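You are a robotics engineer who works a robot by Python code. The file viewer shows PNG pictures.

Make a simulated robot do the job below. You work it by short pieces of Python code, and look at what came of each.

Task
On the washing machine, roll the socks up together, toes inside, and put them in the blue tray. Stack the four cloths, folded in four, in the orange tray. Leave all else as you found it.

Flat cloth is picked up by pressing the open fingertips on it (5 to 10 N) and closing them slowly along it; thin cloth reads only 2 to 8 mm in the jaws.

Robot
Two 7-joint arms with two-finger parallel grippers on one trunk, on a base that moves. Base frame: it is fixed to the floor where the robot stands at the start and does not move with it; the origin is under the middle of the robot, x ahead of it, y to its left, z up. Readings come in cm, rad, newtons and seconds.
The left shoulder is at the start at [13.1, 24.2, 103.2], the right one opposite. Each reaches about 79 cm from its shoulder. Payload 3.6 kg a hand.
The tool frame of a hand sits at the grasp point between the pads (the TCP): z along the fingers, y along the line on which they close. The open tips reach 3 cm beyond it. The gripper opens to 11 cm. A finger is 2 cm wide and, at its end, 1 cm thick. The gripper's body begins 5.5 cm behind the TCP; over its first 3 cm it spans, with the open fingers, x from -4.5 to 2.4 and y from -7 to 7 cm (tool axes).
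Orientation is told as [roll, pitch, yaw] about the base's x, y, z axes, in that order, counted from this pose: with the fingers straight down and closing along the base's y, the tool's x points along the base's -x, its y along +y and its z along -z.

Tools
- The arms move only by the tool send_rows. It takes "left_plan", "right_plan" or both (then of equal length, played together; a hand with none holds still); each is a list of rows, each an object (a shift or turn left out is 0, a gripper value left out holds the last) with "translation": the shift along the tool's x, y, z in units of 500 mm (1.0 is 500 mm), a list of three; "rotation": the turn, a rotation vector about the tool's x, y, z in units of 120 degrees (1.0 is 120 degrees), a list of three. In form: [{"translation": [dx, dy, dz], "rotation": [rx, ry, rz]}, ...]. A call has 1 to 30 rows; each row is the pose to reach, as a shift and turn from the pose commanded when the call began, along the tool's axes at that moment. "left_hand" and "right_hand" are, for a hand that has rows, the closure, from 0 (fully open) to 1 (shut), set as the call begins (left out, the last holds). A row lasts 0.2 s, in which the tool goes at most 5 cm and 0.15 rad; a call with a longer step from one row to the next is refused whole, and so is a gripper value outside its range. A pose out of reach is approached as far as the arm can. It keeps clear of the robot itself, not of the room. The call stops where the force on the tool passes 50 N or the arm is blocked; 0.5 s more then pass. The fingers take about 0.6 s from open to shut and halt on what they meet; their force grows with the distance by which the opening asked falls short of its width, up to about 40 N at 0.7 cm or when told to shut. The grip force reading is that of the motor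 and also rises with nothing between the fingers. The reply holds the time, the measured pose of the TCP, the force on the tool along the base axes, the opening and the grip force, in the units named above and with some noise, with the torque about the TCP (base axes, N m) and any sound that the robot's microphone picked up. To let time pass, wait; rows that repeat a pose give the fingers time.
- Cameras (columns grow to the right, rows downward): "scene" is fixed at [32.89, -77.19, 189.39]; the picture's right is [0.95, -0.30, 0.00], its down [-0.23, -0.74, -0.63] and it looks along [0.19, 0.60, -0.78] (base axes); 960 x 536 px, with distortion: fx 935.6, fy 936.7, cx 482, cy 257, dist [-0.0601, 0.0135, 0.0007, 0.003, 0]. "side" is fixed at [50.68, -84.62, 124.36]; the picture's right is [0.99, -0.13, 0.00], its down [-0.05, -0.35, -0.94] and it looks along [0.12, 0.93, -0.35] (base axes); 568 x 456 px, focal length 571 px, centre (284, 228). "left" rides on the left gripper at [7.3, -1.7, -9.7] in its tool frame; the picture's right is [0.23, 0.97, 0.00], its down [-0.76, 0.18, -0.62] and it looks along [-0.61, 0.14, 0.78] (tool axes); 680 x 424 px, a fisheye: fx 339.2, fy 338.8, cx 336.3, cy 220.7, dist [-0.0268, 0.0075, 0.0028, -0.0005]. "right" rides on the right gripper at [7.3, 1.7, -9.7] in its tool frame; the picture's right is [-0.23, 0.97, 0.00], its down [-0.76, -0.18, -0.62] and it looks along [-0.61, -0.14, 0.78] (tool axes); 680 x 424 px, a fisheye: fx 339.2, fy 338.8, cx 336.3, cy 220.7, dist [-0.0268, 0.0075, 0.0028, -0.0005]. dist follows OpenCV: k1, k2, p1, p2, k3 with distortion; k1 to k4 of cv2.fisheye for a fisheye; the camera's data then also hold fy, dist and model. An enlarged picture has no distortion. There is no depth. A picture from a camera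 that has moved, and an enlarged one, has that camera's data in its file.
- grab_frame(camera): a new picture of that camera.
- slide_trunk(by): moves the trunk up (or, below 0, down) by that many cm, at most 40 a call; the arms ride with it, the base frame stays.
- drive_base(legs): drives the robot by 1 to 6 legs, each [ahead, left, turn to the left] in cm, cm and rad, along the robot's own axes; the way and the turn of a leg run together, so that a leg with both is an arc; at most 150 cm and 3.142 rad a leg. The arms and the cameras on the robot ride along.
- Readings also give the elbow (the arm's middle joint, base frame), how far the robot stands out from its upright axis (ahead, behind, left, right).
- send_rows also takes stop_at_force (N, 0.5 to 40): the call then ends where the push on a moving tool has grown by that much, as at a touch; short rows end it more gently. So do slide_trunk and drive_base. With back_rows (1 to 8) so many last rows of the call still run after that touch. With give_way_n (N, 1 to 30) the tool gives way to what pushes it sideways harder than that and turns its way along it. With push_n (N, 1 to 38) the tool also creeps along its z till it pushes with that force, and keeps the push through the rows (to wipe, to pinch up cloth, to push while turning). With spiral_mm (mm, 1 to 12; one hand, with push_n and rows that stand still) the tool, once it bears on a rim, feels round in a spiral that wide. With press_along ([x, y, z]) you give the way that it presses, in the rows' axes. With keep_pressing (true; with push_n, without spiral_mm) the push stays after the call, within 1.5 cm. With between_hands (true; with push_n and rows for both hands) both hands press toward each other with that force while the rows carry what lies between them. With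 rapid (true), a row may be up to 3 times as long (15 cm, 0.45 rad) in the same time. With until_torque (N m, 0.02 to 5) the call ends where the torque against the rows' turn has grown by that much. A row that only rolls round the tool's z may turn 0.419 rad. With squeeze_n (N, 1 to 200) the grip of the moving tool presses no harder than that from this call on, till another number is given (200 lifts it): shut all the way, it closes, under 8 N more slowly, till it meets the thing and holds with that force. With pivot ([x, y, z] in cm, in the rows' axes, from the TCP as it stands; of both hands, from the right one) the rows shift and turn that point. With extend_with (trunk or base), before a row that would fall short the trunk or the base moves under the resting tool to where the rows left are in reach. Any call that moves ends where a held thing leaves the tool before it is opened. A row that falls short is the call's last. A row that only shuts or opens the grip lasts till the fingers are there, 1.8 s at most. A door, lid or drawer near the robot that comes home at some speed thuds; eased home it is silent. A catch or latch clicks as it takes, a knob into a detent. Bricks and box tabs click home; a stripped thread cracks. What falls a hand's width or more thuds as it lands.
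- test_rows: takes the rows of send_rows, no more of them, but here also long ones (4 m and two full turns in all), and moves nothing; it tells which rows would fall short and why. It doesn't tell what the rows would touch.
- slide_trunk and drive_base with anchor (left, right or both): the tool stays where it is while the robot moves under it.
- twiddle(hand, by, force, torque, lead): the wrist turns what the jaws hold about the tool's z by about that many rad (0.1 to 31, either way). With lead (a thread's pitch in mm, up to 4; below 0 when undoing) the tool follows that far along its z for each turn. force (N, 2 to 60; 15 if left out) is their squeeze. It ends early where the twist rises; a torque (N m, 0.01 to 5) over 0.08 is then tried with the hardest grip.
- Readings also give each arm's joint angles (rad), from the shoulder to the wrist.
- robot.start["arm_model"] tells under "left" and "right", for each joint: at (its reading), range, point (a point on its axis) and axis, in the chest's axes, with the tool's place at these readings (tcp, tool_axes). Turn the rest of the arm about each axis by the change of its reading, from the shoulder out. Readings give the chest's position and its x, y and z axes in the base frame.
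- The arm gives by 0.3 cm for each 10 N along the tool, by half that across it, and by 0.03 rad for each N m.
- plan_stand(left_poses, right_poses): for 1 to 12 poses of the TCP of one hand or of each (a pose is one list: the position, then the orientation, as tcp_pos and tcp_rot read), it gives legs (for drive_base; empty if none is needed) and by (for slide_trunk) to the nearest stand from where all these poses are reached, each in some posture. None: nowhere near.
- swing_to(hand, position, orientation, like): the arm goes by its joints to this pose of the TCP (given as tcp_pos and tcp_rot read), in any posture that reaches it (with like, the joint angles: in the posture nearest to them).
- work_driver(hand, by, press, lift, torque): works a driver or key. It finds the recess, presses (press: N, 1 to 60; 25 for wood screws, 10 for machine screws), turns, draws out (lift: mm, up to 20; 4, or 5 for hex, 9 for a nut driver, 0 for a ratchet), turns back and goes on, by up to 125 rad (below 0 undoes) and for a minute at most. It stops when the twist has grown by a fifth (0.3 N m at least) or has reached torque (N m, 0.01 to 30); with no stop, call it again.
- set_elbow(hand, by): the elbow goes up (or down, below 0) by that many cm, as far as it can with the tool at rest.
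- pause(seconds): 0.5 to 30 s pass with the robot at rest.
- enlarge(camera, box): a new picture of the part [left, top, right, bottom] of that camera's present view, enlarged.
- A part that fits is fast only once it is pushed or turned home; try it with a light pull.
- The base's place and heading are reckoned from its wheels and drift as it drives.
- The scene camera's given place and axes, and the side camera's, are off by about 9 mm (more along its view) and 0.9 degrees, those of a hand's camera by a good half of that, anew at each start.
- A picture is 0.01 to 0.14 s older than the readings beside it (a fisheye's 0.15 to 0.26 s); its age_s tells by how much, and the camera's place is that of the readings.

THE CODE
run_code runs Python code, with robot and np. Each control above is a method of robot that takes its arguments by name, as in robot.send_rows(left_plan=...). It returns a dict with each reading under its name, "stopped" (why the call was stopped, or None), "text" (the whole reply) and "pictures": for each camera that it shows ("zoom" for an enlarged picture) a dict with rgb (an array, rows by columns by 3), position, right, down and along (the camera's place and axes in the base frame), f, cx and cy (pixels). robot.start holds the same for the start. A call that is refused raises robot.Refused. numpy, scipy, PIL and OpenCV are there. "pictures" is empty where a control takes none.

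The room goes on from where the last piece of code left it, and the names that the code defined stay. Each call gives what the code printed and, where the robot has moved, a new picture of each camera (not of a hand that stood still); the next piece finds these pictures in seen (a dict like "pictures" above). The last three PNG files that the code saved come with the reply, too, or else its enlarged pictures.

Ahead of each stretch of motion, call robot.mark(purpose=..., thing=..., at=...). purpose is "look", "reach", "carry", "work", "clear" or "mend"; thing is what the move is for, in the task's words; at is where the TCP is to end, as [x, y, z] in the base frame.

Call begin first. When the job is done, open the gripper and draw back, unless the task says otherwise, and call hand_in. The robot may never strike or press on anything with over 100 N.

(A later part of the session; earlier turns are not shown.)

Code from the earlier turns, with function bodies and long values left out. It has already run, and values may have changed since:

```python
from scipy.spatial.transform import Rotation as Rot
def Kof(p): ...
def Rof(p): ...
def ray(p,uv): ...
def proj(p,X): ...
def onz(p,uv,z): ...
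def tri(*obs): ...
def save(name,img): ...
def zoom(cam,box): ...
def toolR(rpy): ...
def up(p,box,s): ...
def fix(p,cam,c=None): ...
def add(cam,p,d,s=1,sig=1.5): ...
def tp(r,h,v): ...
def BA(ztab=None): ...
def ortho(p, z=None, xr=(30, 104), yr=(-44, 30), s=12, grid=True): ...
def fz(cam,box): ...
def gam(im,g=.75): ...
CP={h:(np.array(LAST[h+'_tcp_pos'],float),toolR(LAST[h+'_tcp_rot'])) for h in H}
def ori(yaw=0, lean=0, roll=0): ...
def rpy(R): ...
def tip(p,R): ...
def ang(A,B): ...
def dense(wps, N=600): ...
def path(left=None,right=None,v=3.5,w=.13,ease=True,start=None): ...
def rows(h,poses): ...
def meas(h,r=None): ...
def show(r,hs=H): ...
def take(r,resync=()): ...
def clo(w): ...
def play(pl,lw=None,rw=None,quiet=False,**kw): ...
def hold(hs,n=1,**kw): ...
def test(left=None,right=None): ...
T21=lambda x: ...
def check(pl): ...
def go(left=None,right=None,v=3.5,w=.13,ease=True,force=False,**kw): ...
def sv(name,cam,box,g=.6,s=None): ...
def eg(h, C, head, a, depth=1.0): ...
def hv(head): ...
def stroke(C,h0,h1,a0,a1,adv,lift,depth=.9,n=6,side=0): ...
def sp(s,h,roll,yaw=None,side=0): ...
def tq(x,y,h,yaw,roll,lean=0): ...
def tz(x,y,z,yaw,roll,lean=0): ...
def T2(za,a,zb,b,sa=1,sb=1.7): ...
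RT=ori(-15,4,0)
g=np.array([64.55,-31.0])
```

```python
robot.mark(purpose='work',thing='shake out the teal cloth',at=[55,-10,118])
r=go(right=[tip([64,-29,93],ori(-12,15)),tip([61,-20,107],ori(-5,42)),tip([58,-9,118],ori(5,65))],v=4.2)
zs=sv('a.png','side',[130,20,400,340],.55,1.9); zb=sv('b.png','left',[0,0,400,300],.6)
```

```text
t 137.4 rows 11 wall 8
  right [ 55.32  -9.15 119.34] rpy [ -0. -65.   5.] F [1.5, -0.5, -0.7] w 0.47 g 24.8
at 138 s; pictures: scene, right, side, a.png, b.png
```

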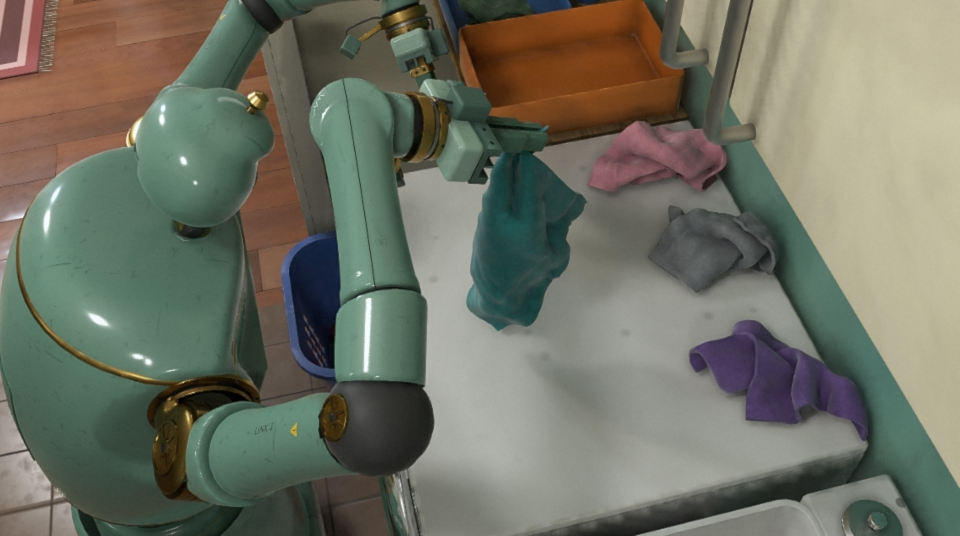

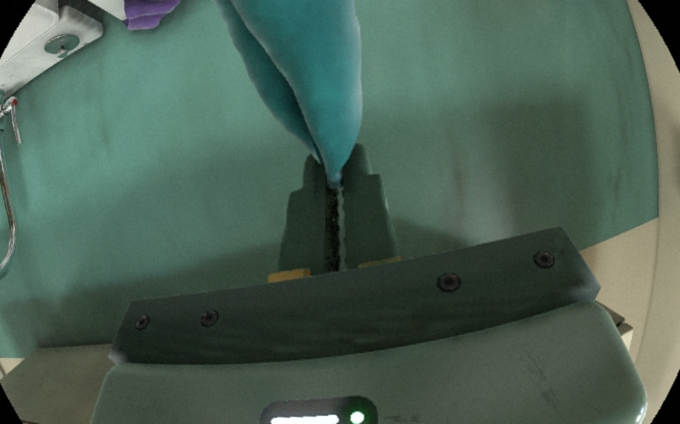

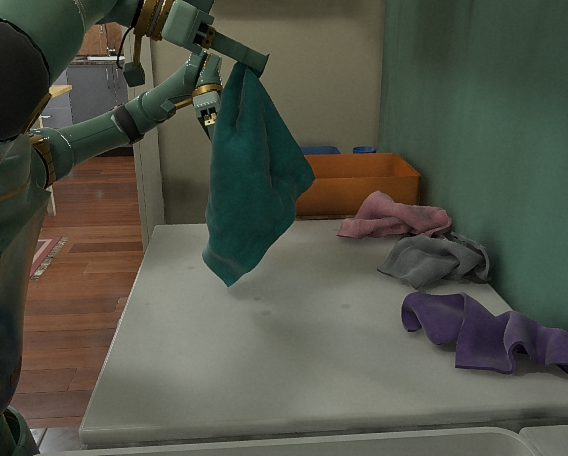

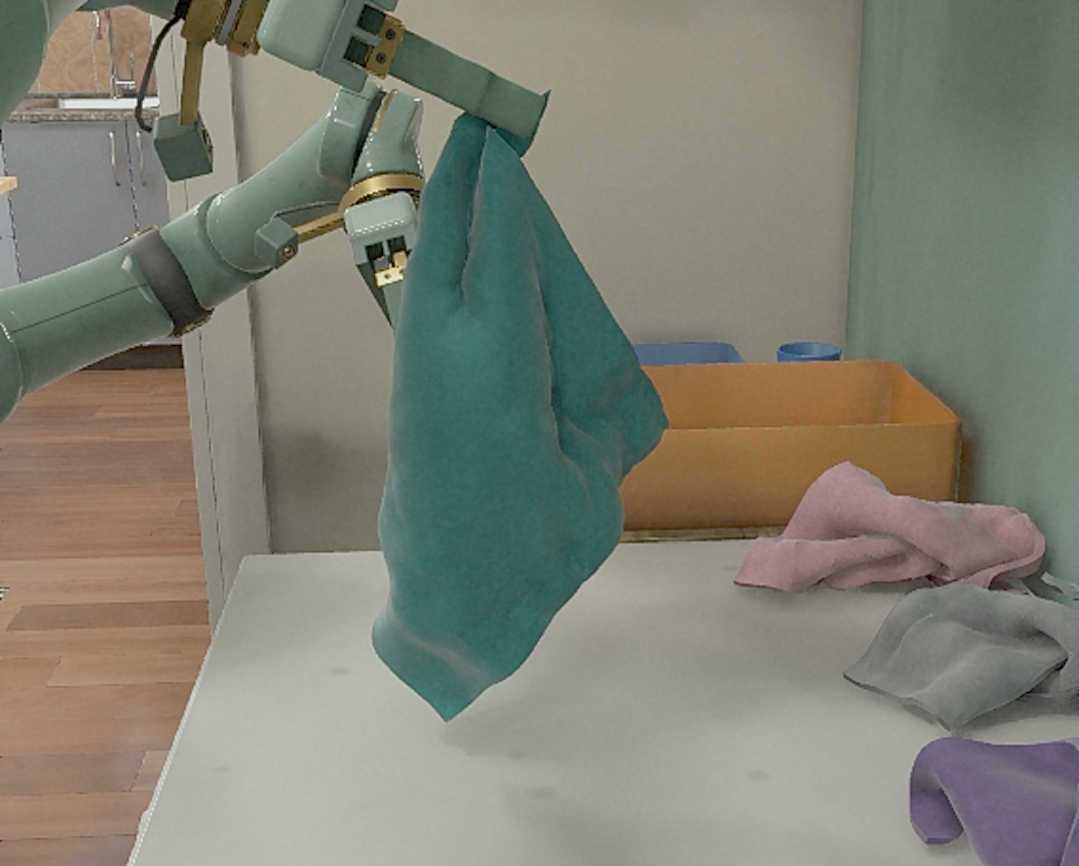

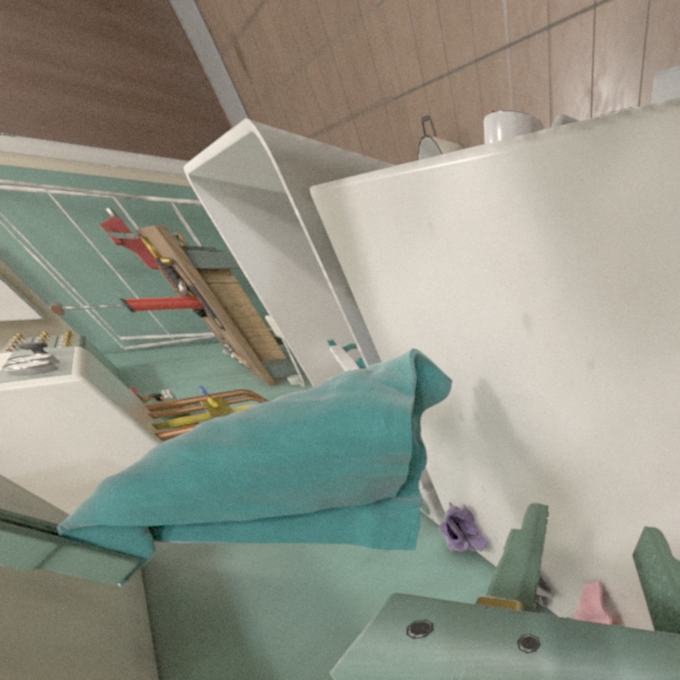

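```python
zs=sv('a.png','side',[170,40,350,300],.5,1.9); zc=sv('b.png','scene',[440,130,620,345],.55); zb=sv('c.png','left',[0,60,260,300],.7)
```

```text
at 141 s; pictures: a.png, b.png, c.png
```

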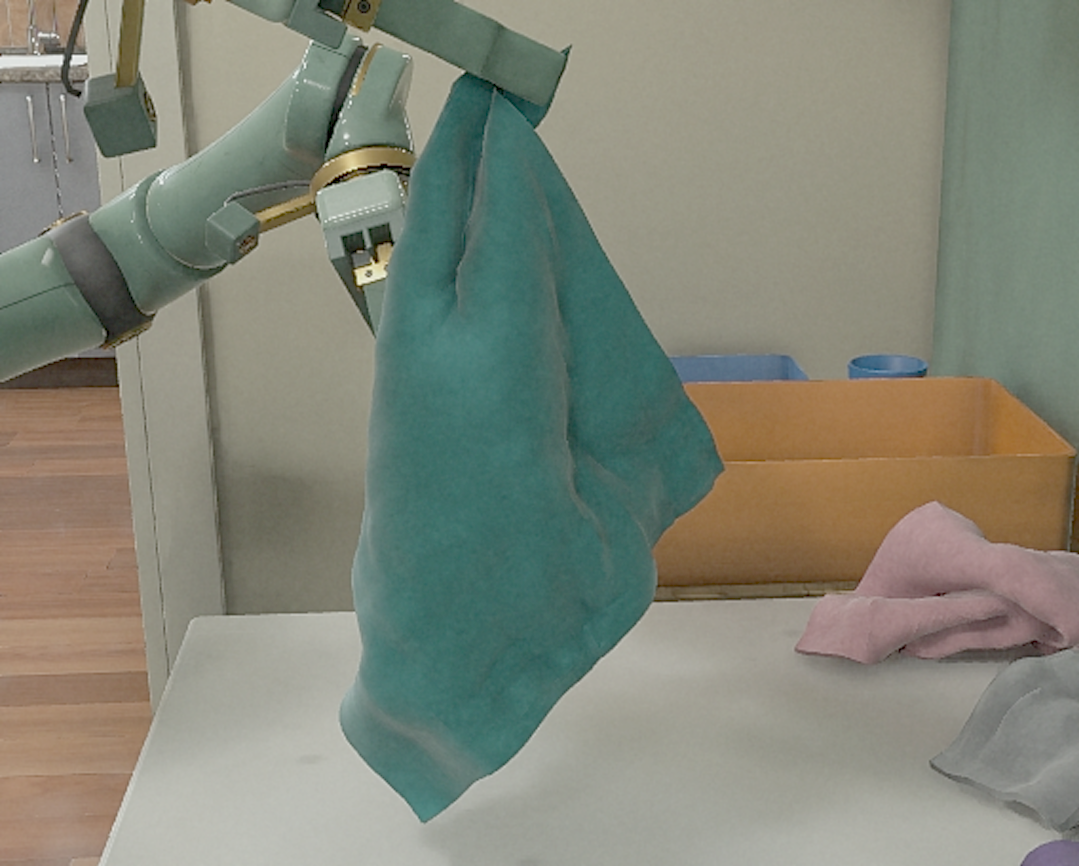

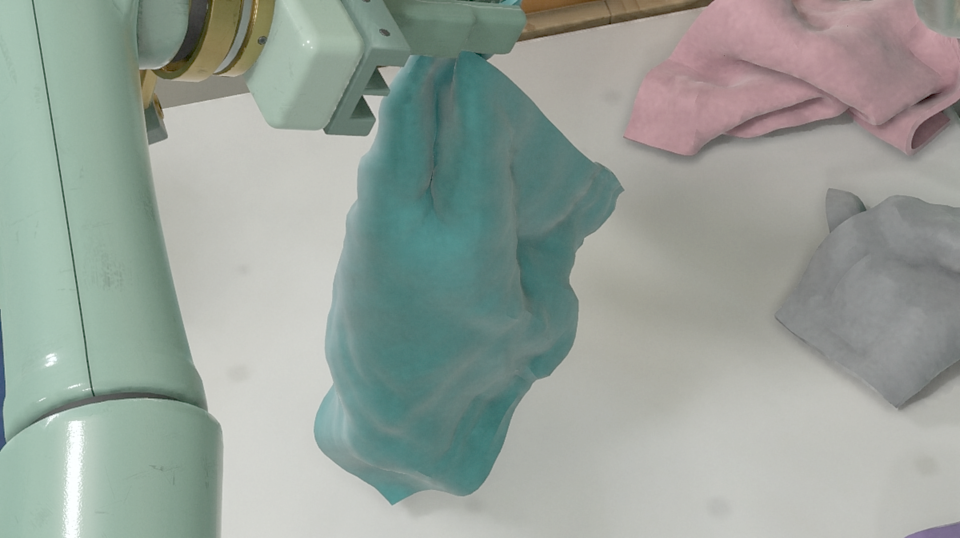

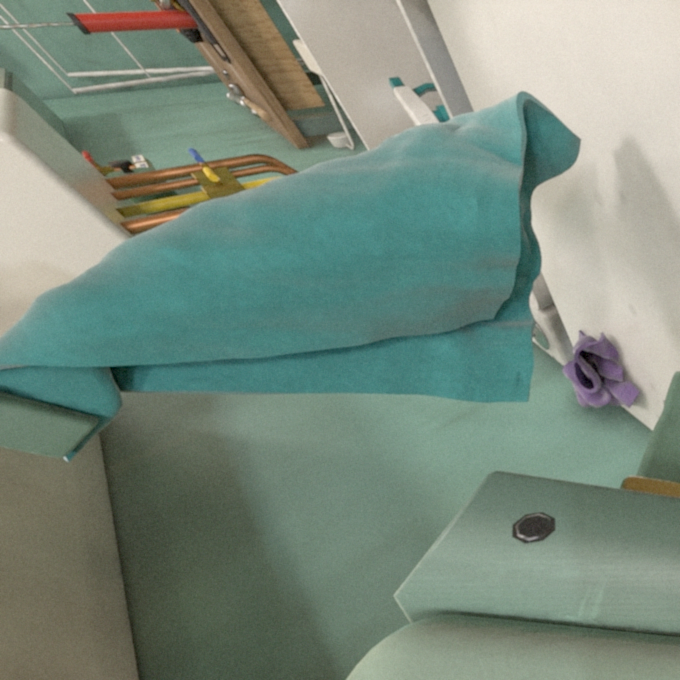

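```python
def T3(*o):
    X,e=tri(*o); return X,e.round(2)
s_=lambda u,v:(zs,(u/1.9,v/1.9))
Ca=T3(s_(724,467),(zc,(624,189)),(zb,(528,401))); print('Ca',Ca)
Cb=T3(s_(424,823),(zc,(392,504)),(zb,(580,140))); print('bottom',Cb)
Ct=T3(s_(571,46),(zb,(68,460))); print('T1',Ct)
print(np.linalg.norm(Ca[0]-Ct[0]),np.linalg.norm(Ca[0]-Cb[0]),np.linalg.norm(Cb[0]-Ct[0]))
def curvepts(p1,c1,p2,c2,n=8):
    # match polyline c1 (cam p1) to polyline c2 (cam p2) by epipolar geometry
    def samp(c,m): 
        c=np.array(c,float); d=np.r_[0,np.cumsum(np.linalg.norm(np.diff(c,axis=0),axis=1))]; u=np.linspace(0,d[-1],m)
        return np.c_[np.interp(u,d,c[:,0]),np.interp(u,d,c[:,1])]
    A=samp(c1,n);B=samp(c2,300); ra=ray(p1,A); rb=ray(p2,B); o=np.array(p2['position'])-p1['position']; out=[]
    for a,r_ in zip(A,ra):
        nn=np.cross(r_,rb); e=np.abs(nn@o)/np.linalg.norm(nn,axis=1); j=e.argmin(); out.append(np.r_[tri((p1,a),(p2,B[j]))[0],e[j]])
    return np.array(out)
print('upper edge\n',curvepts(zs,np.array([(724,467),(712,430),(686,390),(620,275),(540,135)])/1.9,zc,[(624,189),(612,170),(592,161),(540,110),(485,58)],8))
print('lower edge\n',curvepts(zs,np.array([(724,467),(690,505),(654,548)])/1.9,zc,[(624,189),(608,220),(583,240),(570,275)],4))
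```

```text
Ca (array([ 65.38,  -5.85, 100.86]), array([0.12, 0.08, 0.07]))
bottom (array([ 51.44, -11.83,  87.44]), array([0.16, 0.12, 0.09]))
T1 (array([ 58.57,  -8.03, 118.83]), array([0.17, 0.17]))
19.339917226242175 20.257173588574197 32.40938801937081
upper edge
 [[ 65.52  -5.07 100.51   0.  ]
 [ 64.4   -6.16 103.11   0.01]
 [ 62.93  -7.41 105.49   0.01]
 [ 61.71  -7.93 107.64   0.  ]
 [ 60.54  -8.34 109.7    0.01]
 [ 59.41  -8.74 111.7    0.  ]
 [ 58.3   -9.2  113.64   0.  ]
 [ 57.24  -9.64 115.52   0.  ]]
lower edge
 [[ 65.4   -5.72 100.7    0.  ]
 [ 64.19  -6.68  99.83   0.  ]
 [ 63.21  -6.44  98.56   0.  ]
 [ 61.99  -7.87  97.83   0.  ]]
at 141 s; pictures: none, as the robot has not moved
```

```python
robot.mark(purpose='reach',thing='second corner of the teal cloth',at=[56,1,102])
Lw=[tip([56,10,101.5],ori(-90,66,0))]
Rw=[tip([56,-9,118],ori(58,65))]
print(check(path(Lw,Rw)))
r=go(Lw,Rw,lw=5,w=.11)
r=robot.pause(seconds=1.0); take(r)
zs=sv('a.png','side',[170,40,350,300],.5,1.7); zc=sv('b.png','scene',[400,100,620,345],.55); zb=sv('c.png','left',[170,0,520,300],.7)
```

```text
right hand would fall short: row 10, 11, 12 (row 10: joint 7 at its end (1 is at the shoulder); short by 0.2 cm and 0.087 rad; another posture of the arm reaches the last pose; with extend_with the robot looks for a place from which the rows are in reach)
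Traceback (most recent call last):
  File "code64", line 6, in <module>
    r=go(Lw,Rw,lw=5,w=.11)
  File "code15", line 8, in go
    if t and not force: raise RuntimeError(t)
                        ^^^^^^^^^^^^^^^^^^^^^
RuntimeError: right hand would fall short: row 12, 13, 14 (row 12: joint 7 at its end (1 is at the shoulder); short by 0.2 cm and 0.105 rad; another posture of the arm reaches the last pose; with extend_with the robot looks for a place from which the rows are in reach)
at 141 s; pictures: scene, side
```

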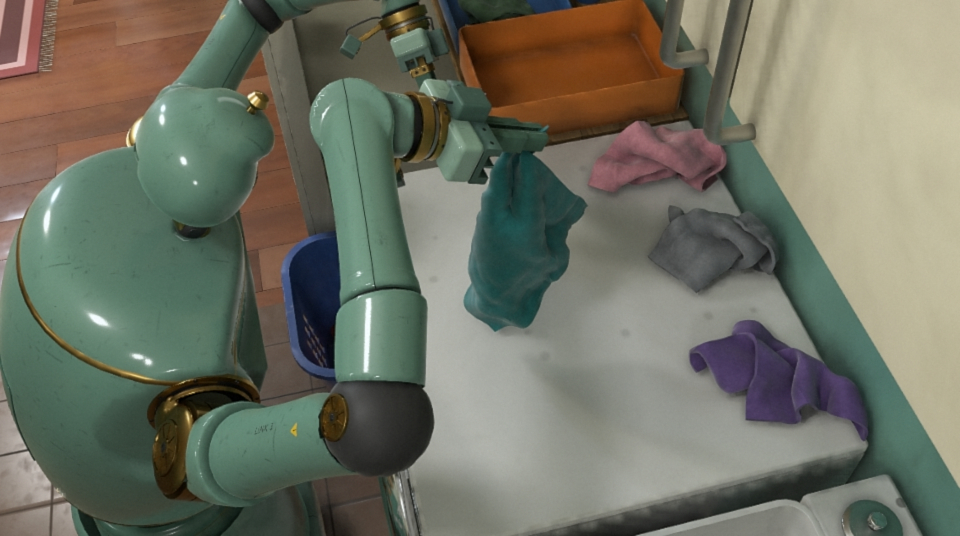

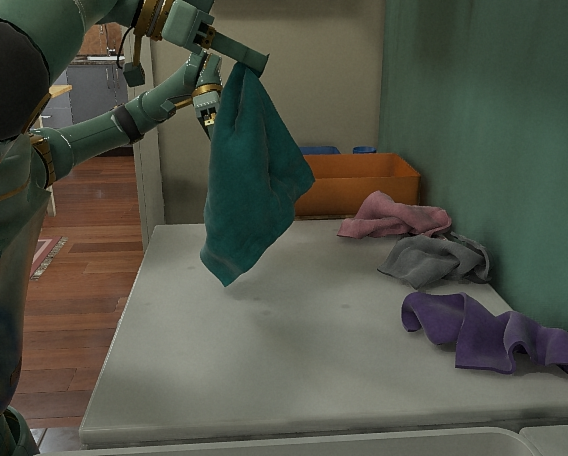

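```python
Lw=[tip([59.5,7.5,101.8],ori(-110,62,0))]
Rw=[tip([54,-9,118],ori(43,65))]
print(check(path(Lw,Rw)))
r=go(Lw,Rw,lw=5,w=.11)
r=robot.pause(seconds=1.0); take(r)
zs=sv('a.png','side',[170,40,350,300],.5,1.7); zc=sv('b.png','scene',[400,100,620,345],.55); zb=sv('c.png','left',[170,0,520,300],.7)
```

```text
None
t 145.0 rows 16 wall 10
  left [ 60.44  10.08 103.19] rpy [   1.  -62. -110.] F [0.4, -0.4, -0.7] w 4.99 g 0.1
  right [ 52.15 -10.73 119.31] rpy [  0. -65.  43.] F [0.6, 0.0, 1.3] w 0.47 g 23.9
at 147 s; pictures: scene, right, left, side, a.png, b.png, c.png
```

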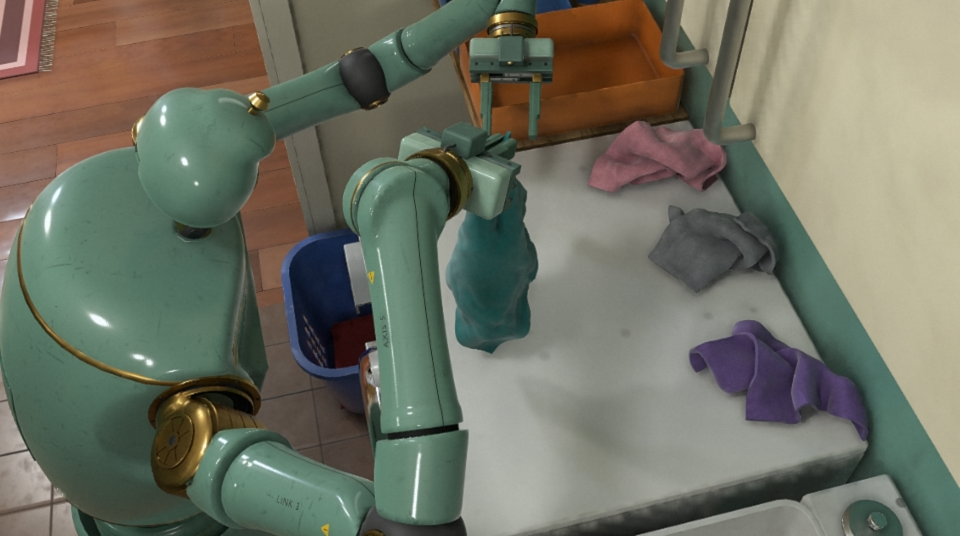

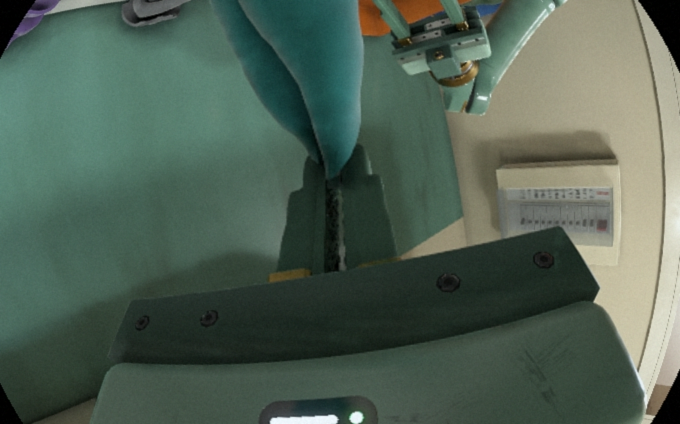

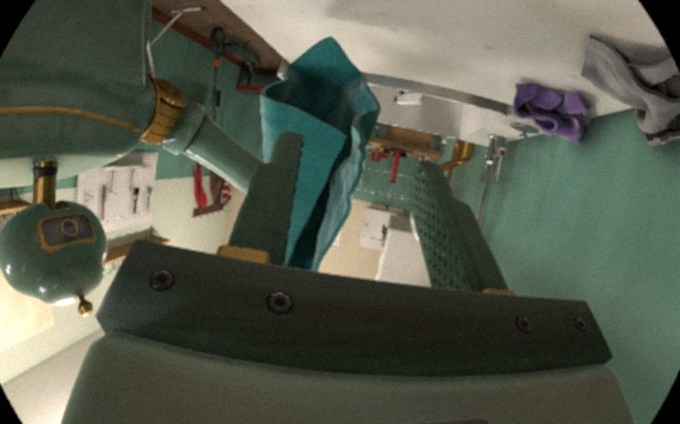

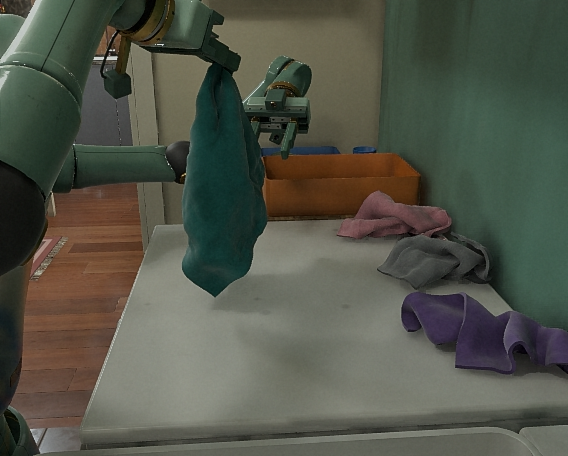

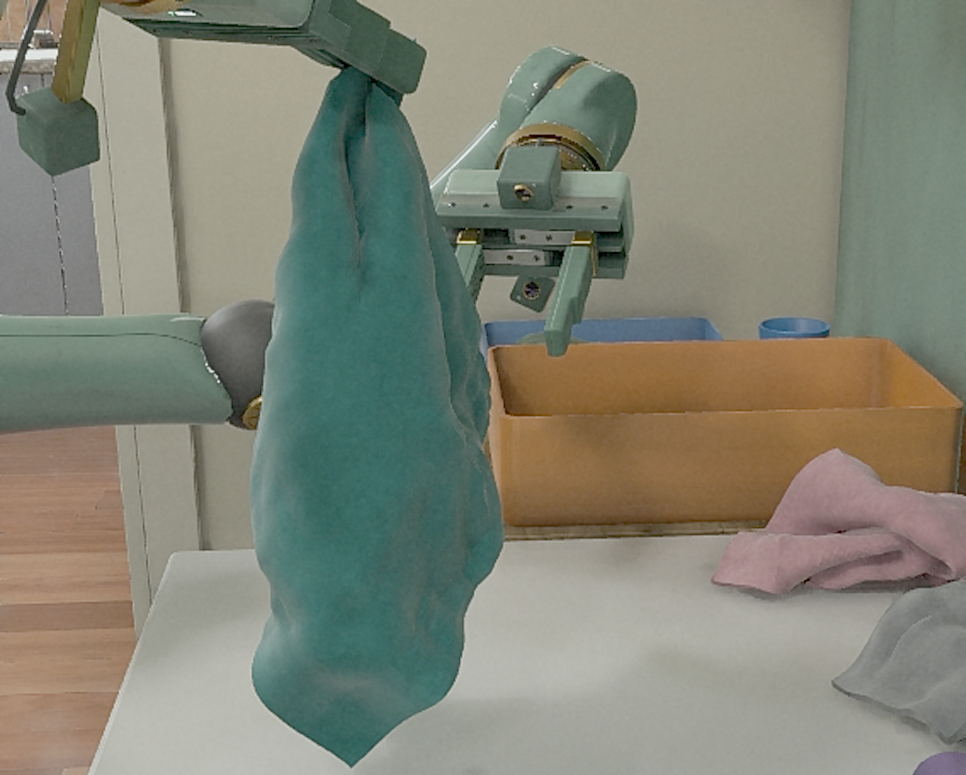

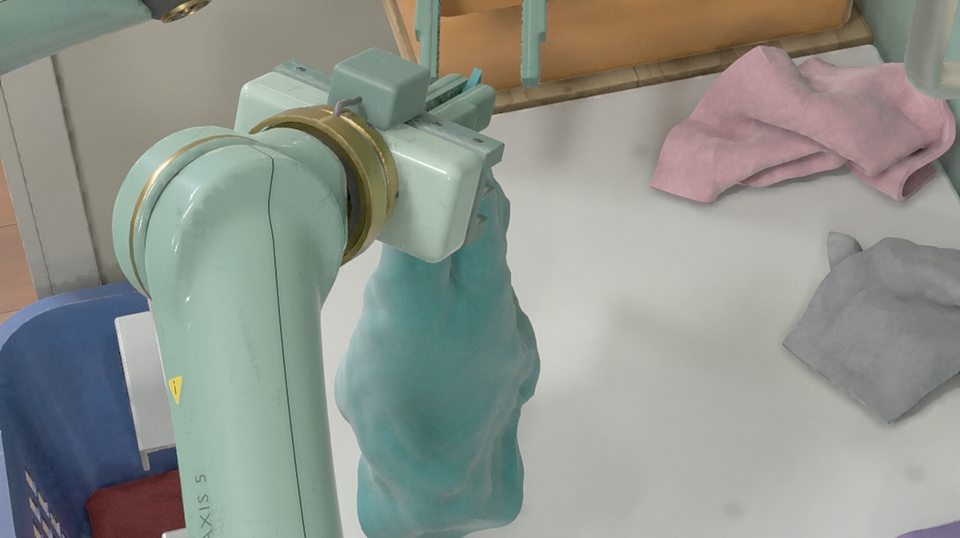

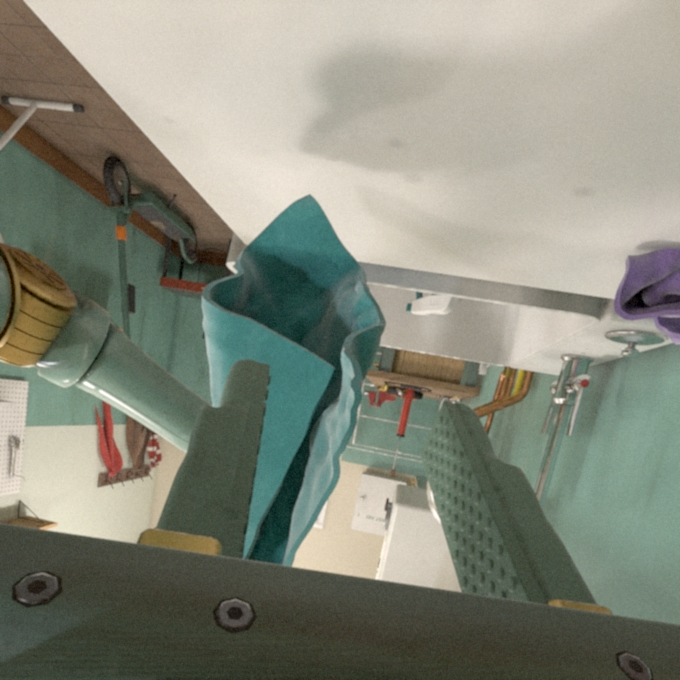

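```python
Rz=Rot.from_euler('z',38,degrees=True).as_matrix()
Cp=np.array([54,-9,0])+Rz@(Ca[0]-[58,-9,0]); print(Cp,proj(zb,Cp),proj(zs,Cp)*1.7,proj(zc,Cp))
zb=sv('c.png','left',[280,70,410,240],.7); print(proj(zb,Cp))
```

```text
[ 57.88  -1.97 100.86] [[355.46 392.39]] [[487.81 399.9 ]] [[503.11 214.17]]
[[399.08 353.67]]
at 147 s; pictures: c.png
```

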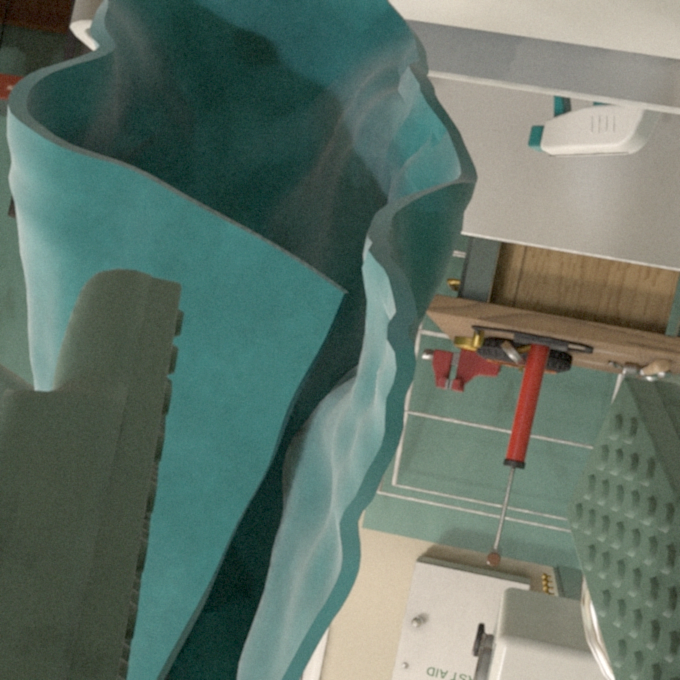

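```python
RLg=ori(-110,62,0); tg=Cp+2.4*hv(250)+[0,0,-.25]
r=go(left=[tip(tg-RLg[:,2]*5,RLg),tip(tg,RLg)],lw=3.2,v=3)
zb=sv('c.png','left',[250,60,450,260],.7)
```

```text
t 149.0 rows 6 wall 3
  left [ 57.96  -1.67 102.05] rpy [   0.  -62. -110.] F [0.5, -0.4, -0.5] w 3.19 g 0.1
at 149 s; pictures: scene, left, side, c.png
```

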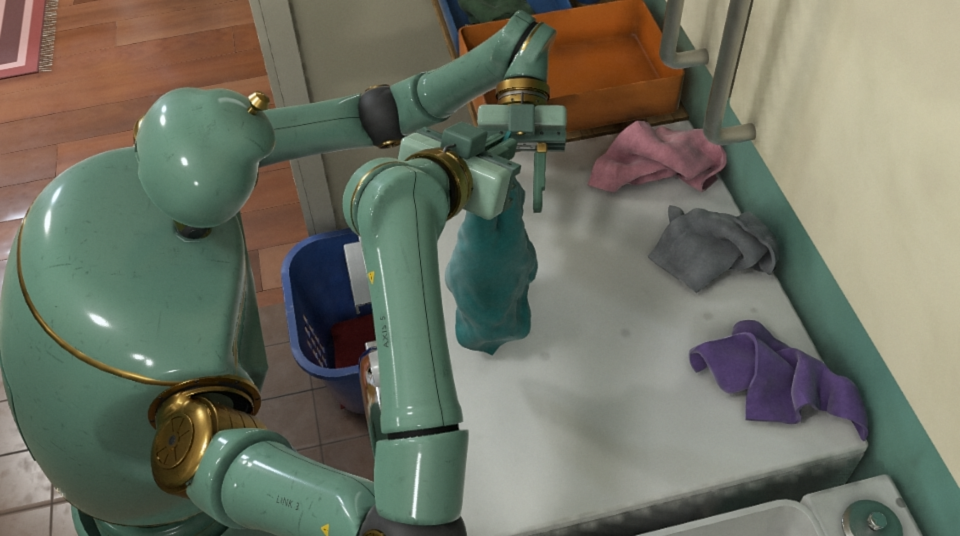

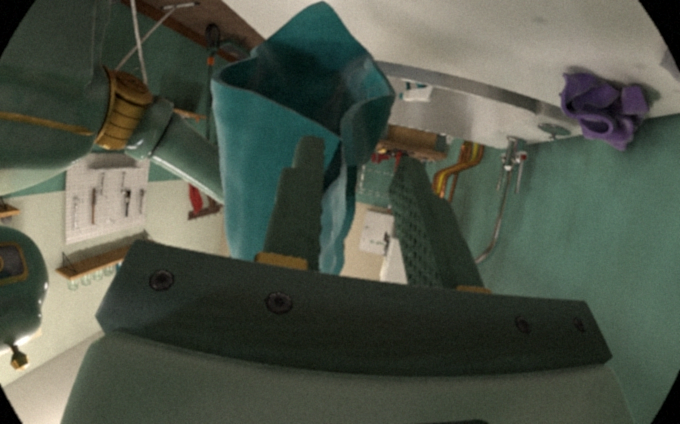

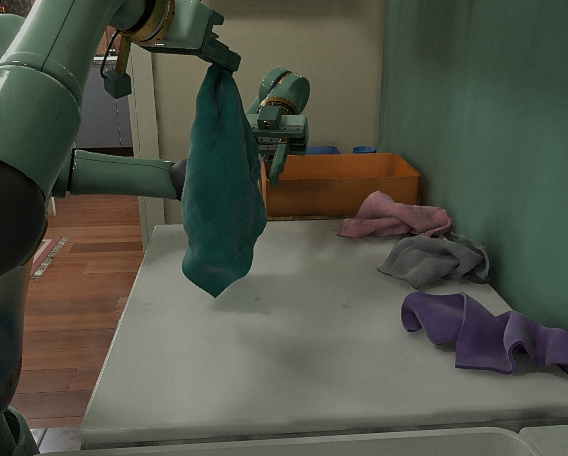

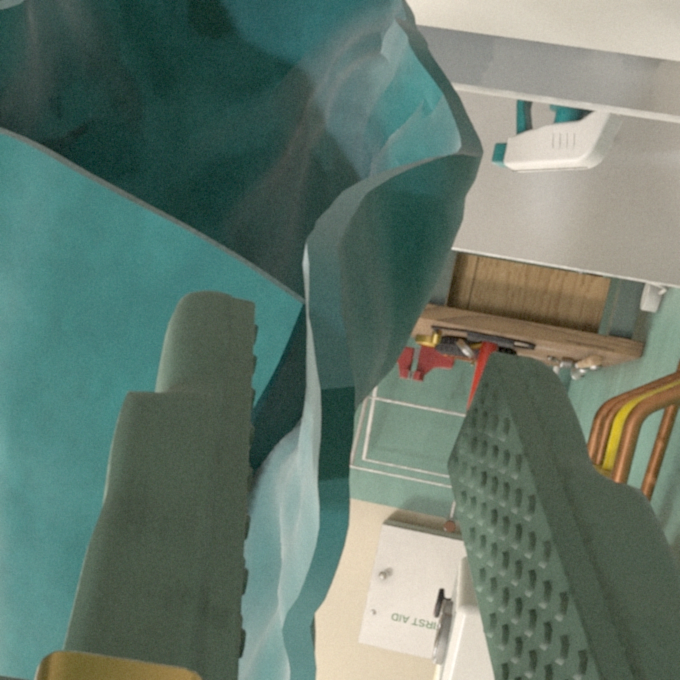

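```python
r=hold(['left'],2,lw=0,squeeze_n=25)
robot.mark(purpose='work',thing='spread the teal cloth',at=[50,0,112])
Lw=[tip([55,3,106],ori(-100,45,15)),tip([53,10,111],ori(-90,22,42))]
Rw=[tip([54.5,-10,114.5],ori(-20,45,42)),tip([55,-10,112],ori(-90,-5,60))]
print(check(path(Lw,Rw)))
for f in np.linspace(0,1,7):
    d=dense({'left':[CP['left']]+Lw,'right':[CP['right']]+Rw}); i=int(f*599)
    print(np.linalg.norm(d['left'][0][i]+3*d['left'][1][i].as_matrix()[:,2]-d['right'][0][i]-3*d['right'][1][i].as_matrix()[:,2]).round(1),end=' ')
```

```text
t 151.0 rows 2 wall 5
  left [ 58.01  -1.66 102.04] rpy [   0.  -62. -111.] F [0.3, -0.5, -0.8] w 0.31 g 25.0
None
18.3 15.6 15.5 16.6 18.1 19.5 20.1
at 151 s; pictures: scene, left, side
```

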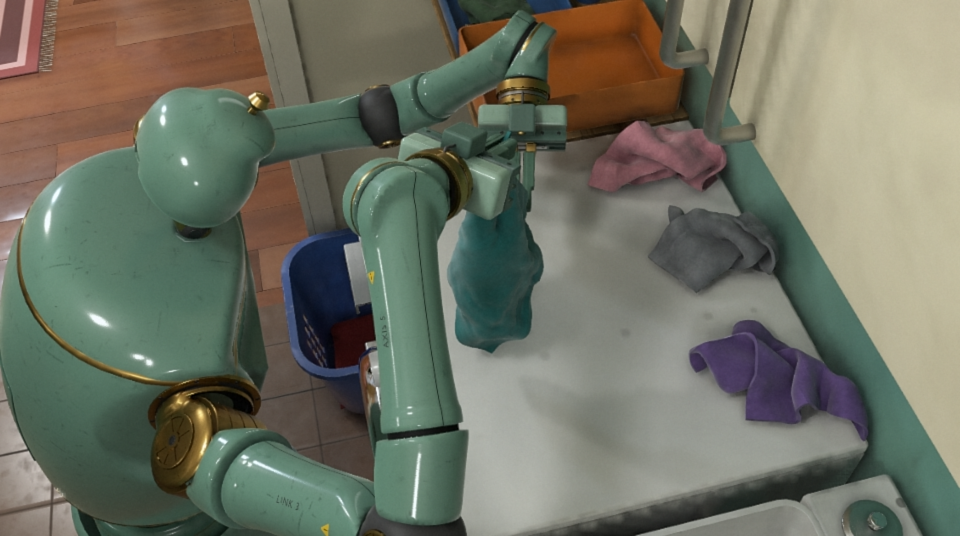

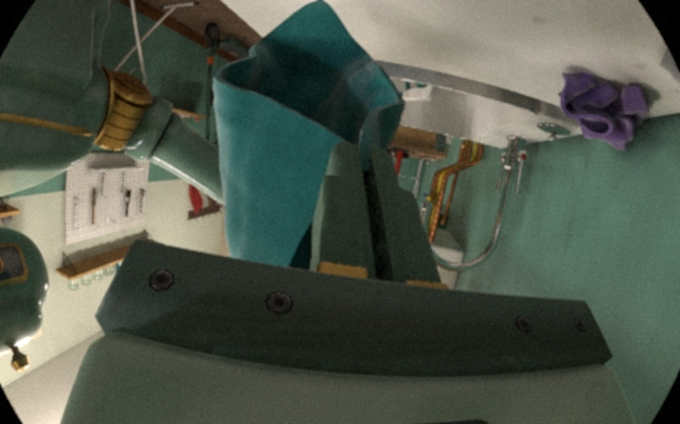

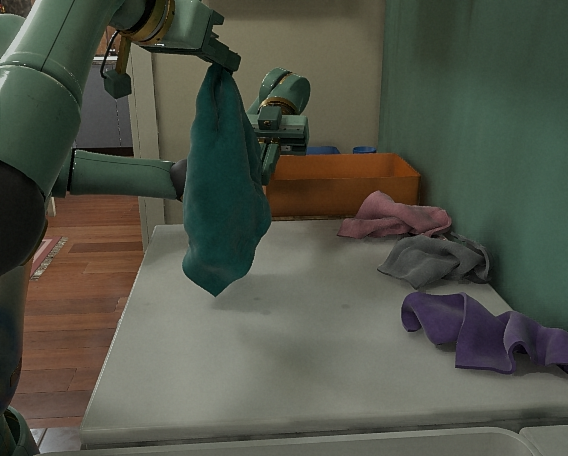

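```python
r=go(Lw,Rw,w=.13)
zs=sv('a.png','side',[130,40,350,300],.5,1.7); zc=sv('b.png','scene',[350,40,620,345],.55)
```

```text
t 155.1 rows 18 wall 11
  left [ 51.07  10.98 113.07] rpy [ 42. -22. -90.] F [0.3, -0.6, -0.3] w 0.31 g 24.2
  right [ 52.5  -10.07 113.55] rpy [ 60.   5. -90.] F [1.3, 0.3, -0.6] w 0.43 g 23.4
at 156 s; pictures: scene, right, left, side, a.png, b.png
```

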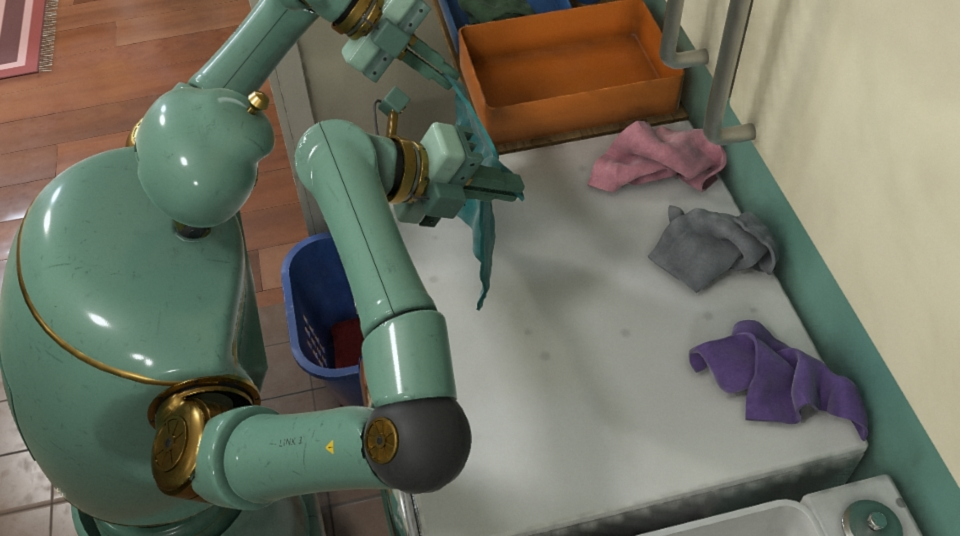

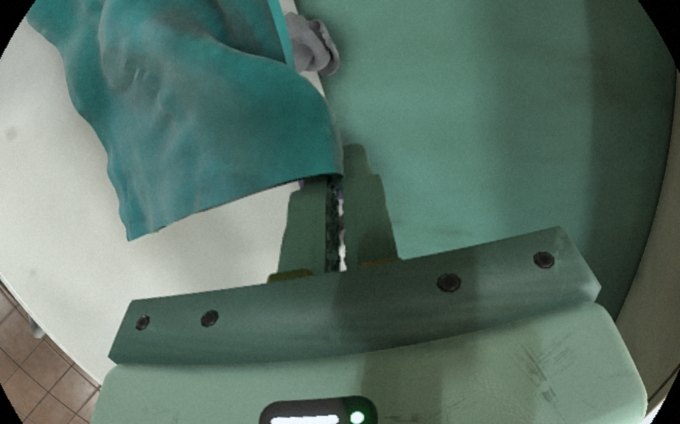

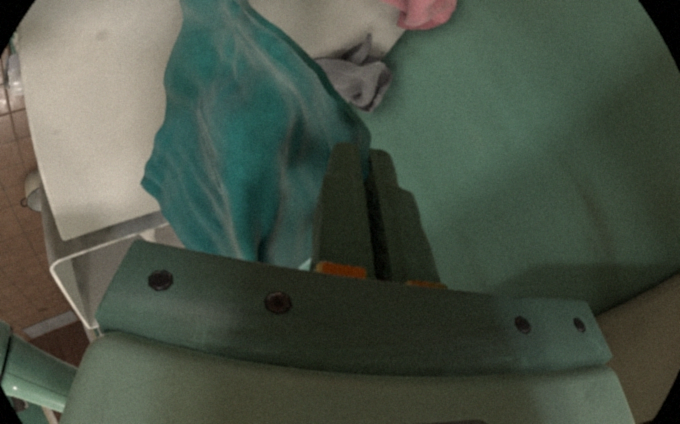

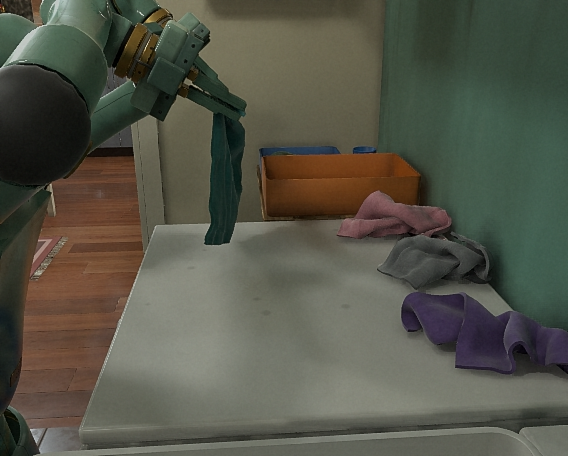

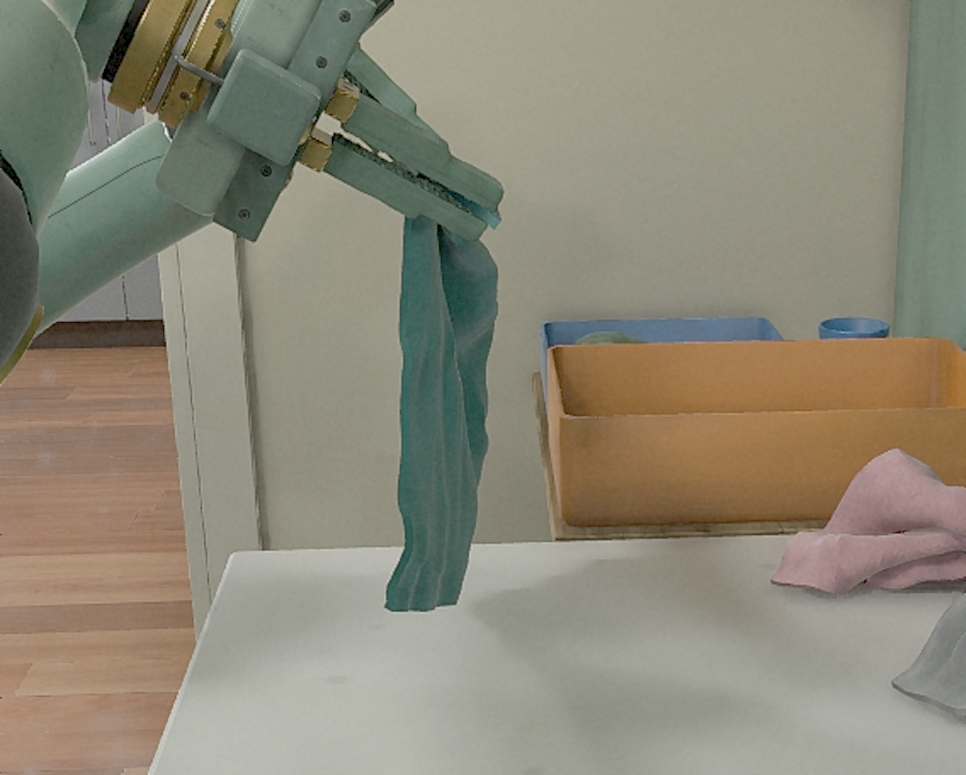

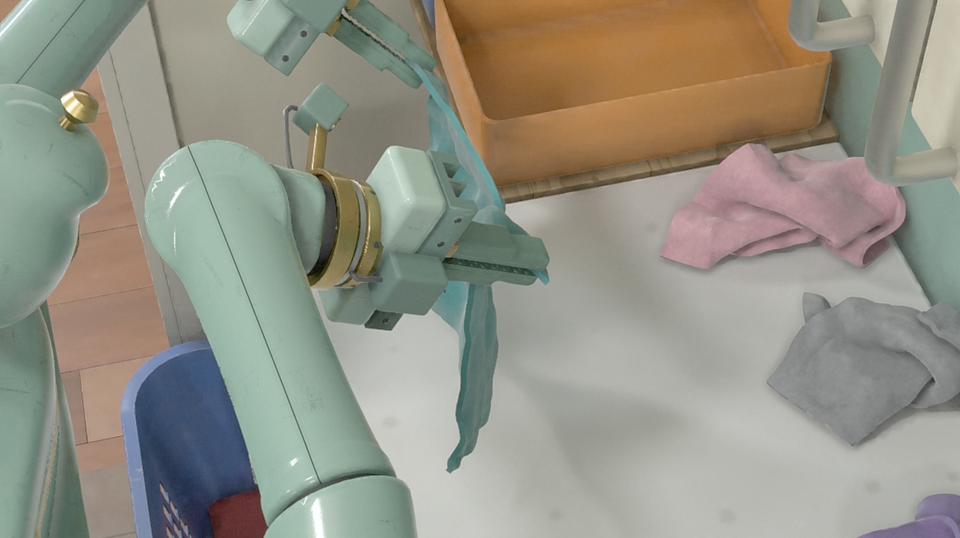

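```python
def LP(x,z,roll,lean=22,y=10): return tip([x,y,z],ori(-90,lean,roll))
def RPs(x,z,roll,lean=-5,y=-10.3): return tip([x,y,z],ori(-90,lean,roll))
Lw=[LP(51.5,107,38),LP(53.5,102.5,32),LP(60,95.5,20),LP(66,89.5,5),LP(68.8,86.6,-5,y=10.2)]
Rw=[RPs(54,105,55),RPs(56,101,52),RPs(62.5,94.5,50),RPs(68.5,89,48),RPs(71,86.6,47)]
robot.mark(purpose='work',thing='lay the teal cloth flat',at=[69,0,89])
r=go(Lw,Rw,v=2.6)
zs=sv('a.png','side',[150,180,400,320],.5,1.7); zb=sv('b.png','right',[0,0,450,300],.6)
```

```text
t 159.9 rows 15 wall 12
  left [69.19 11.31 89.36] rpy [ -5. -22. -90.] F [0.2, -0.2, -0.6] w 0.31 g 24.7
  right [ 68.81 -10.47  88.52] rpy [ 47.   5. -90.] F [0.8, -0.2, -0.4] w 0.43 g 23.6
at 160 s; pictures: scene, right, left, side, a.png, b.png
```

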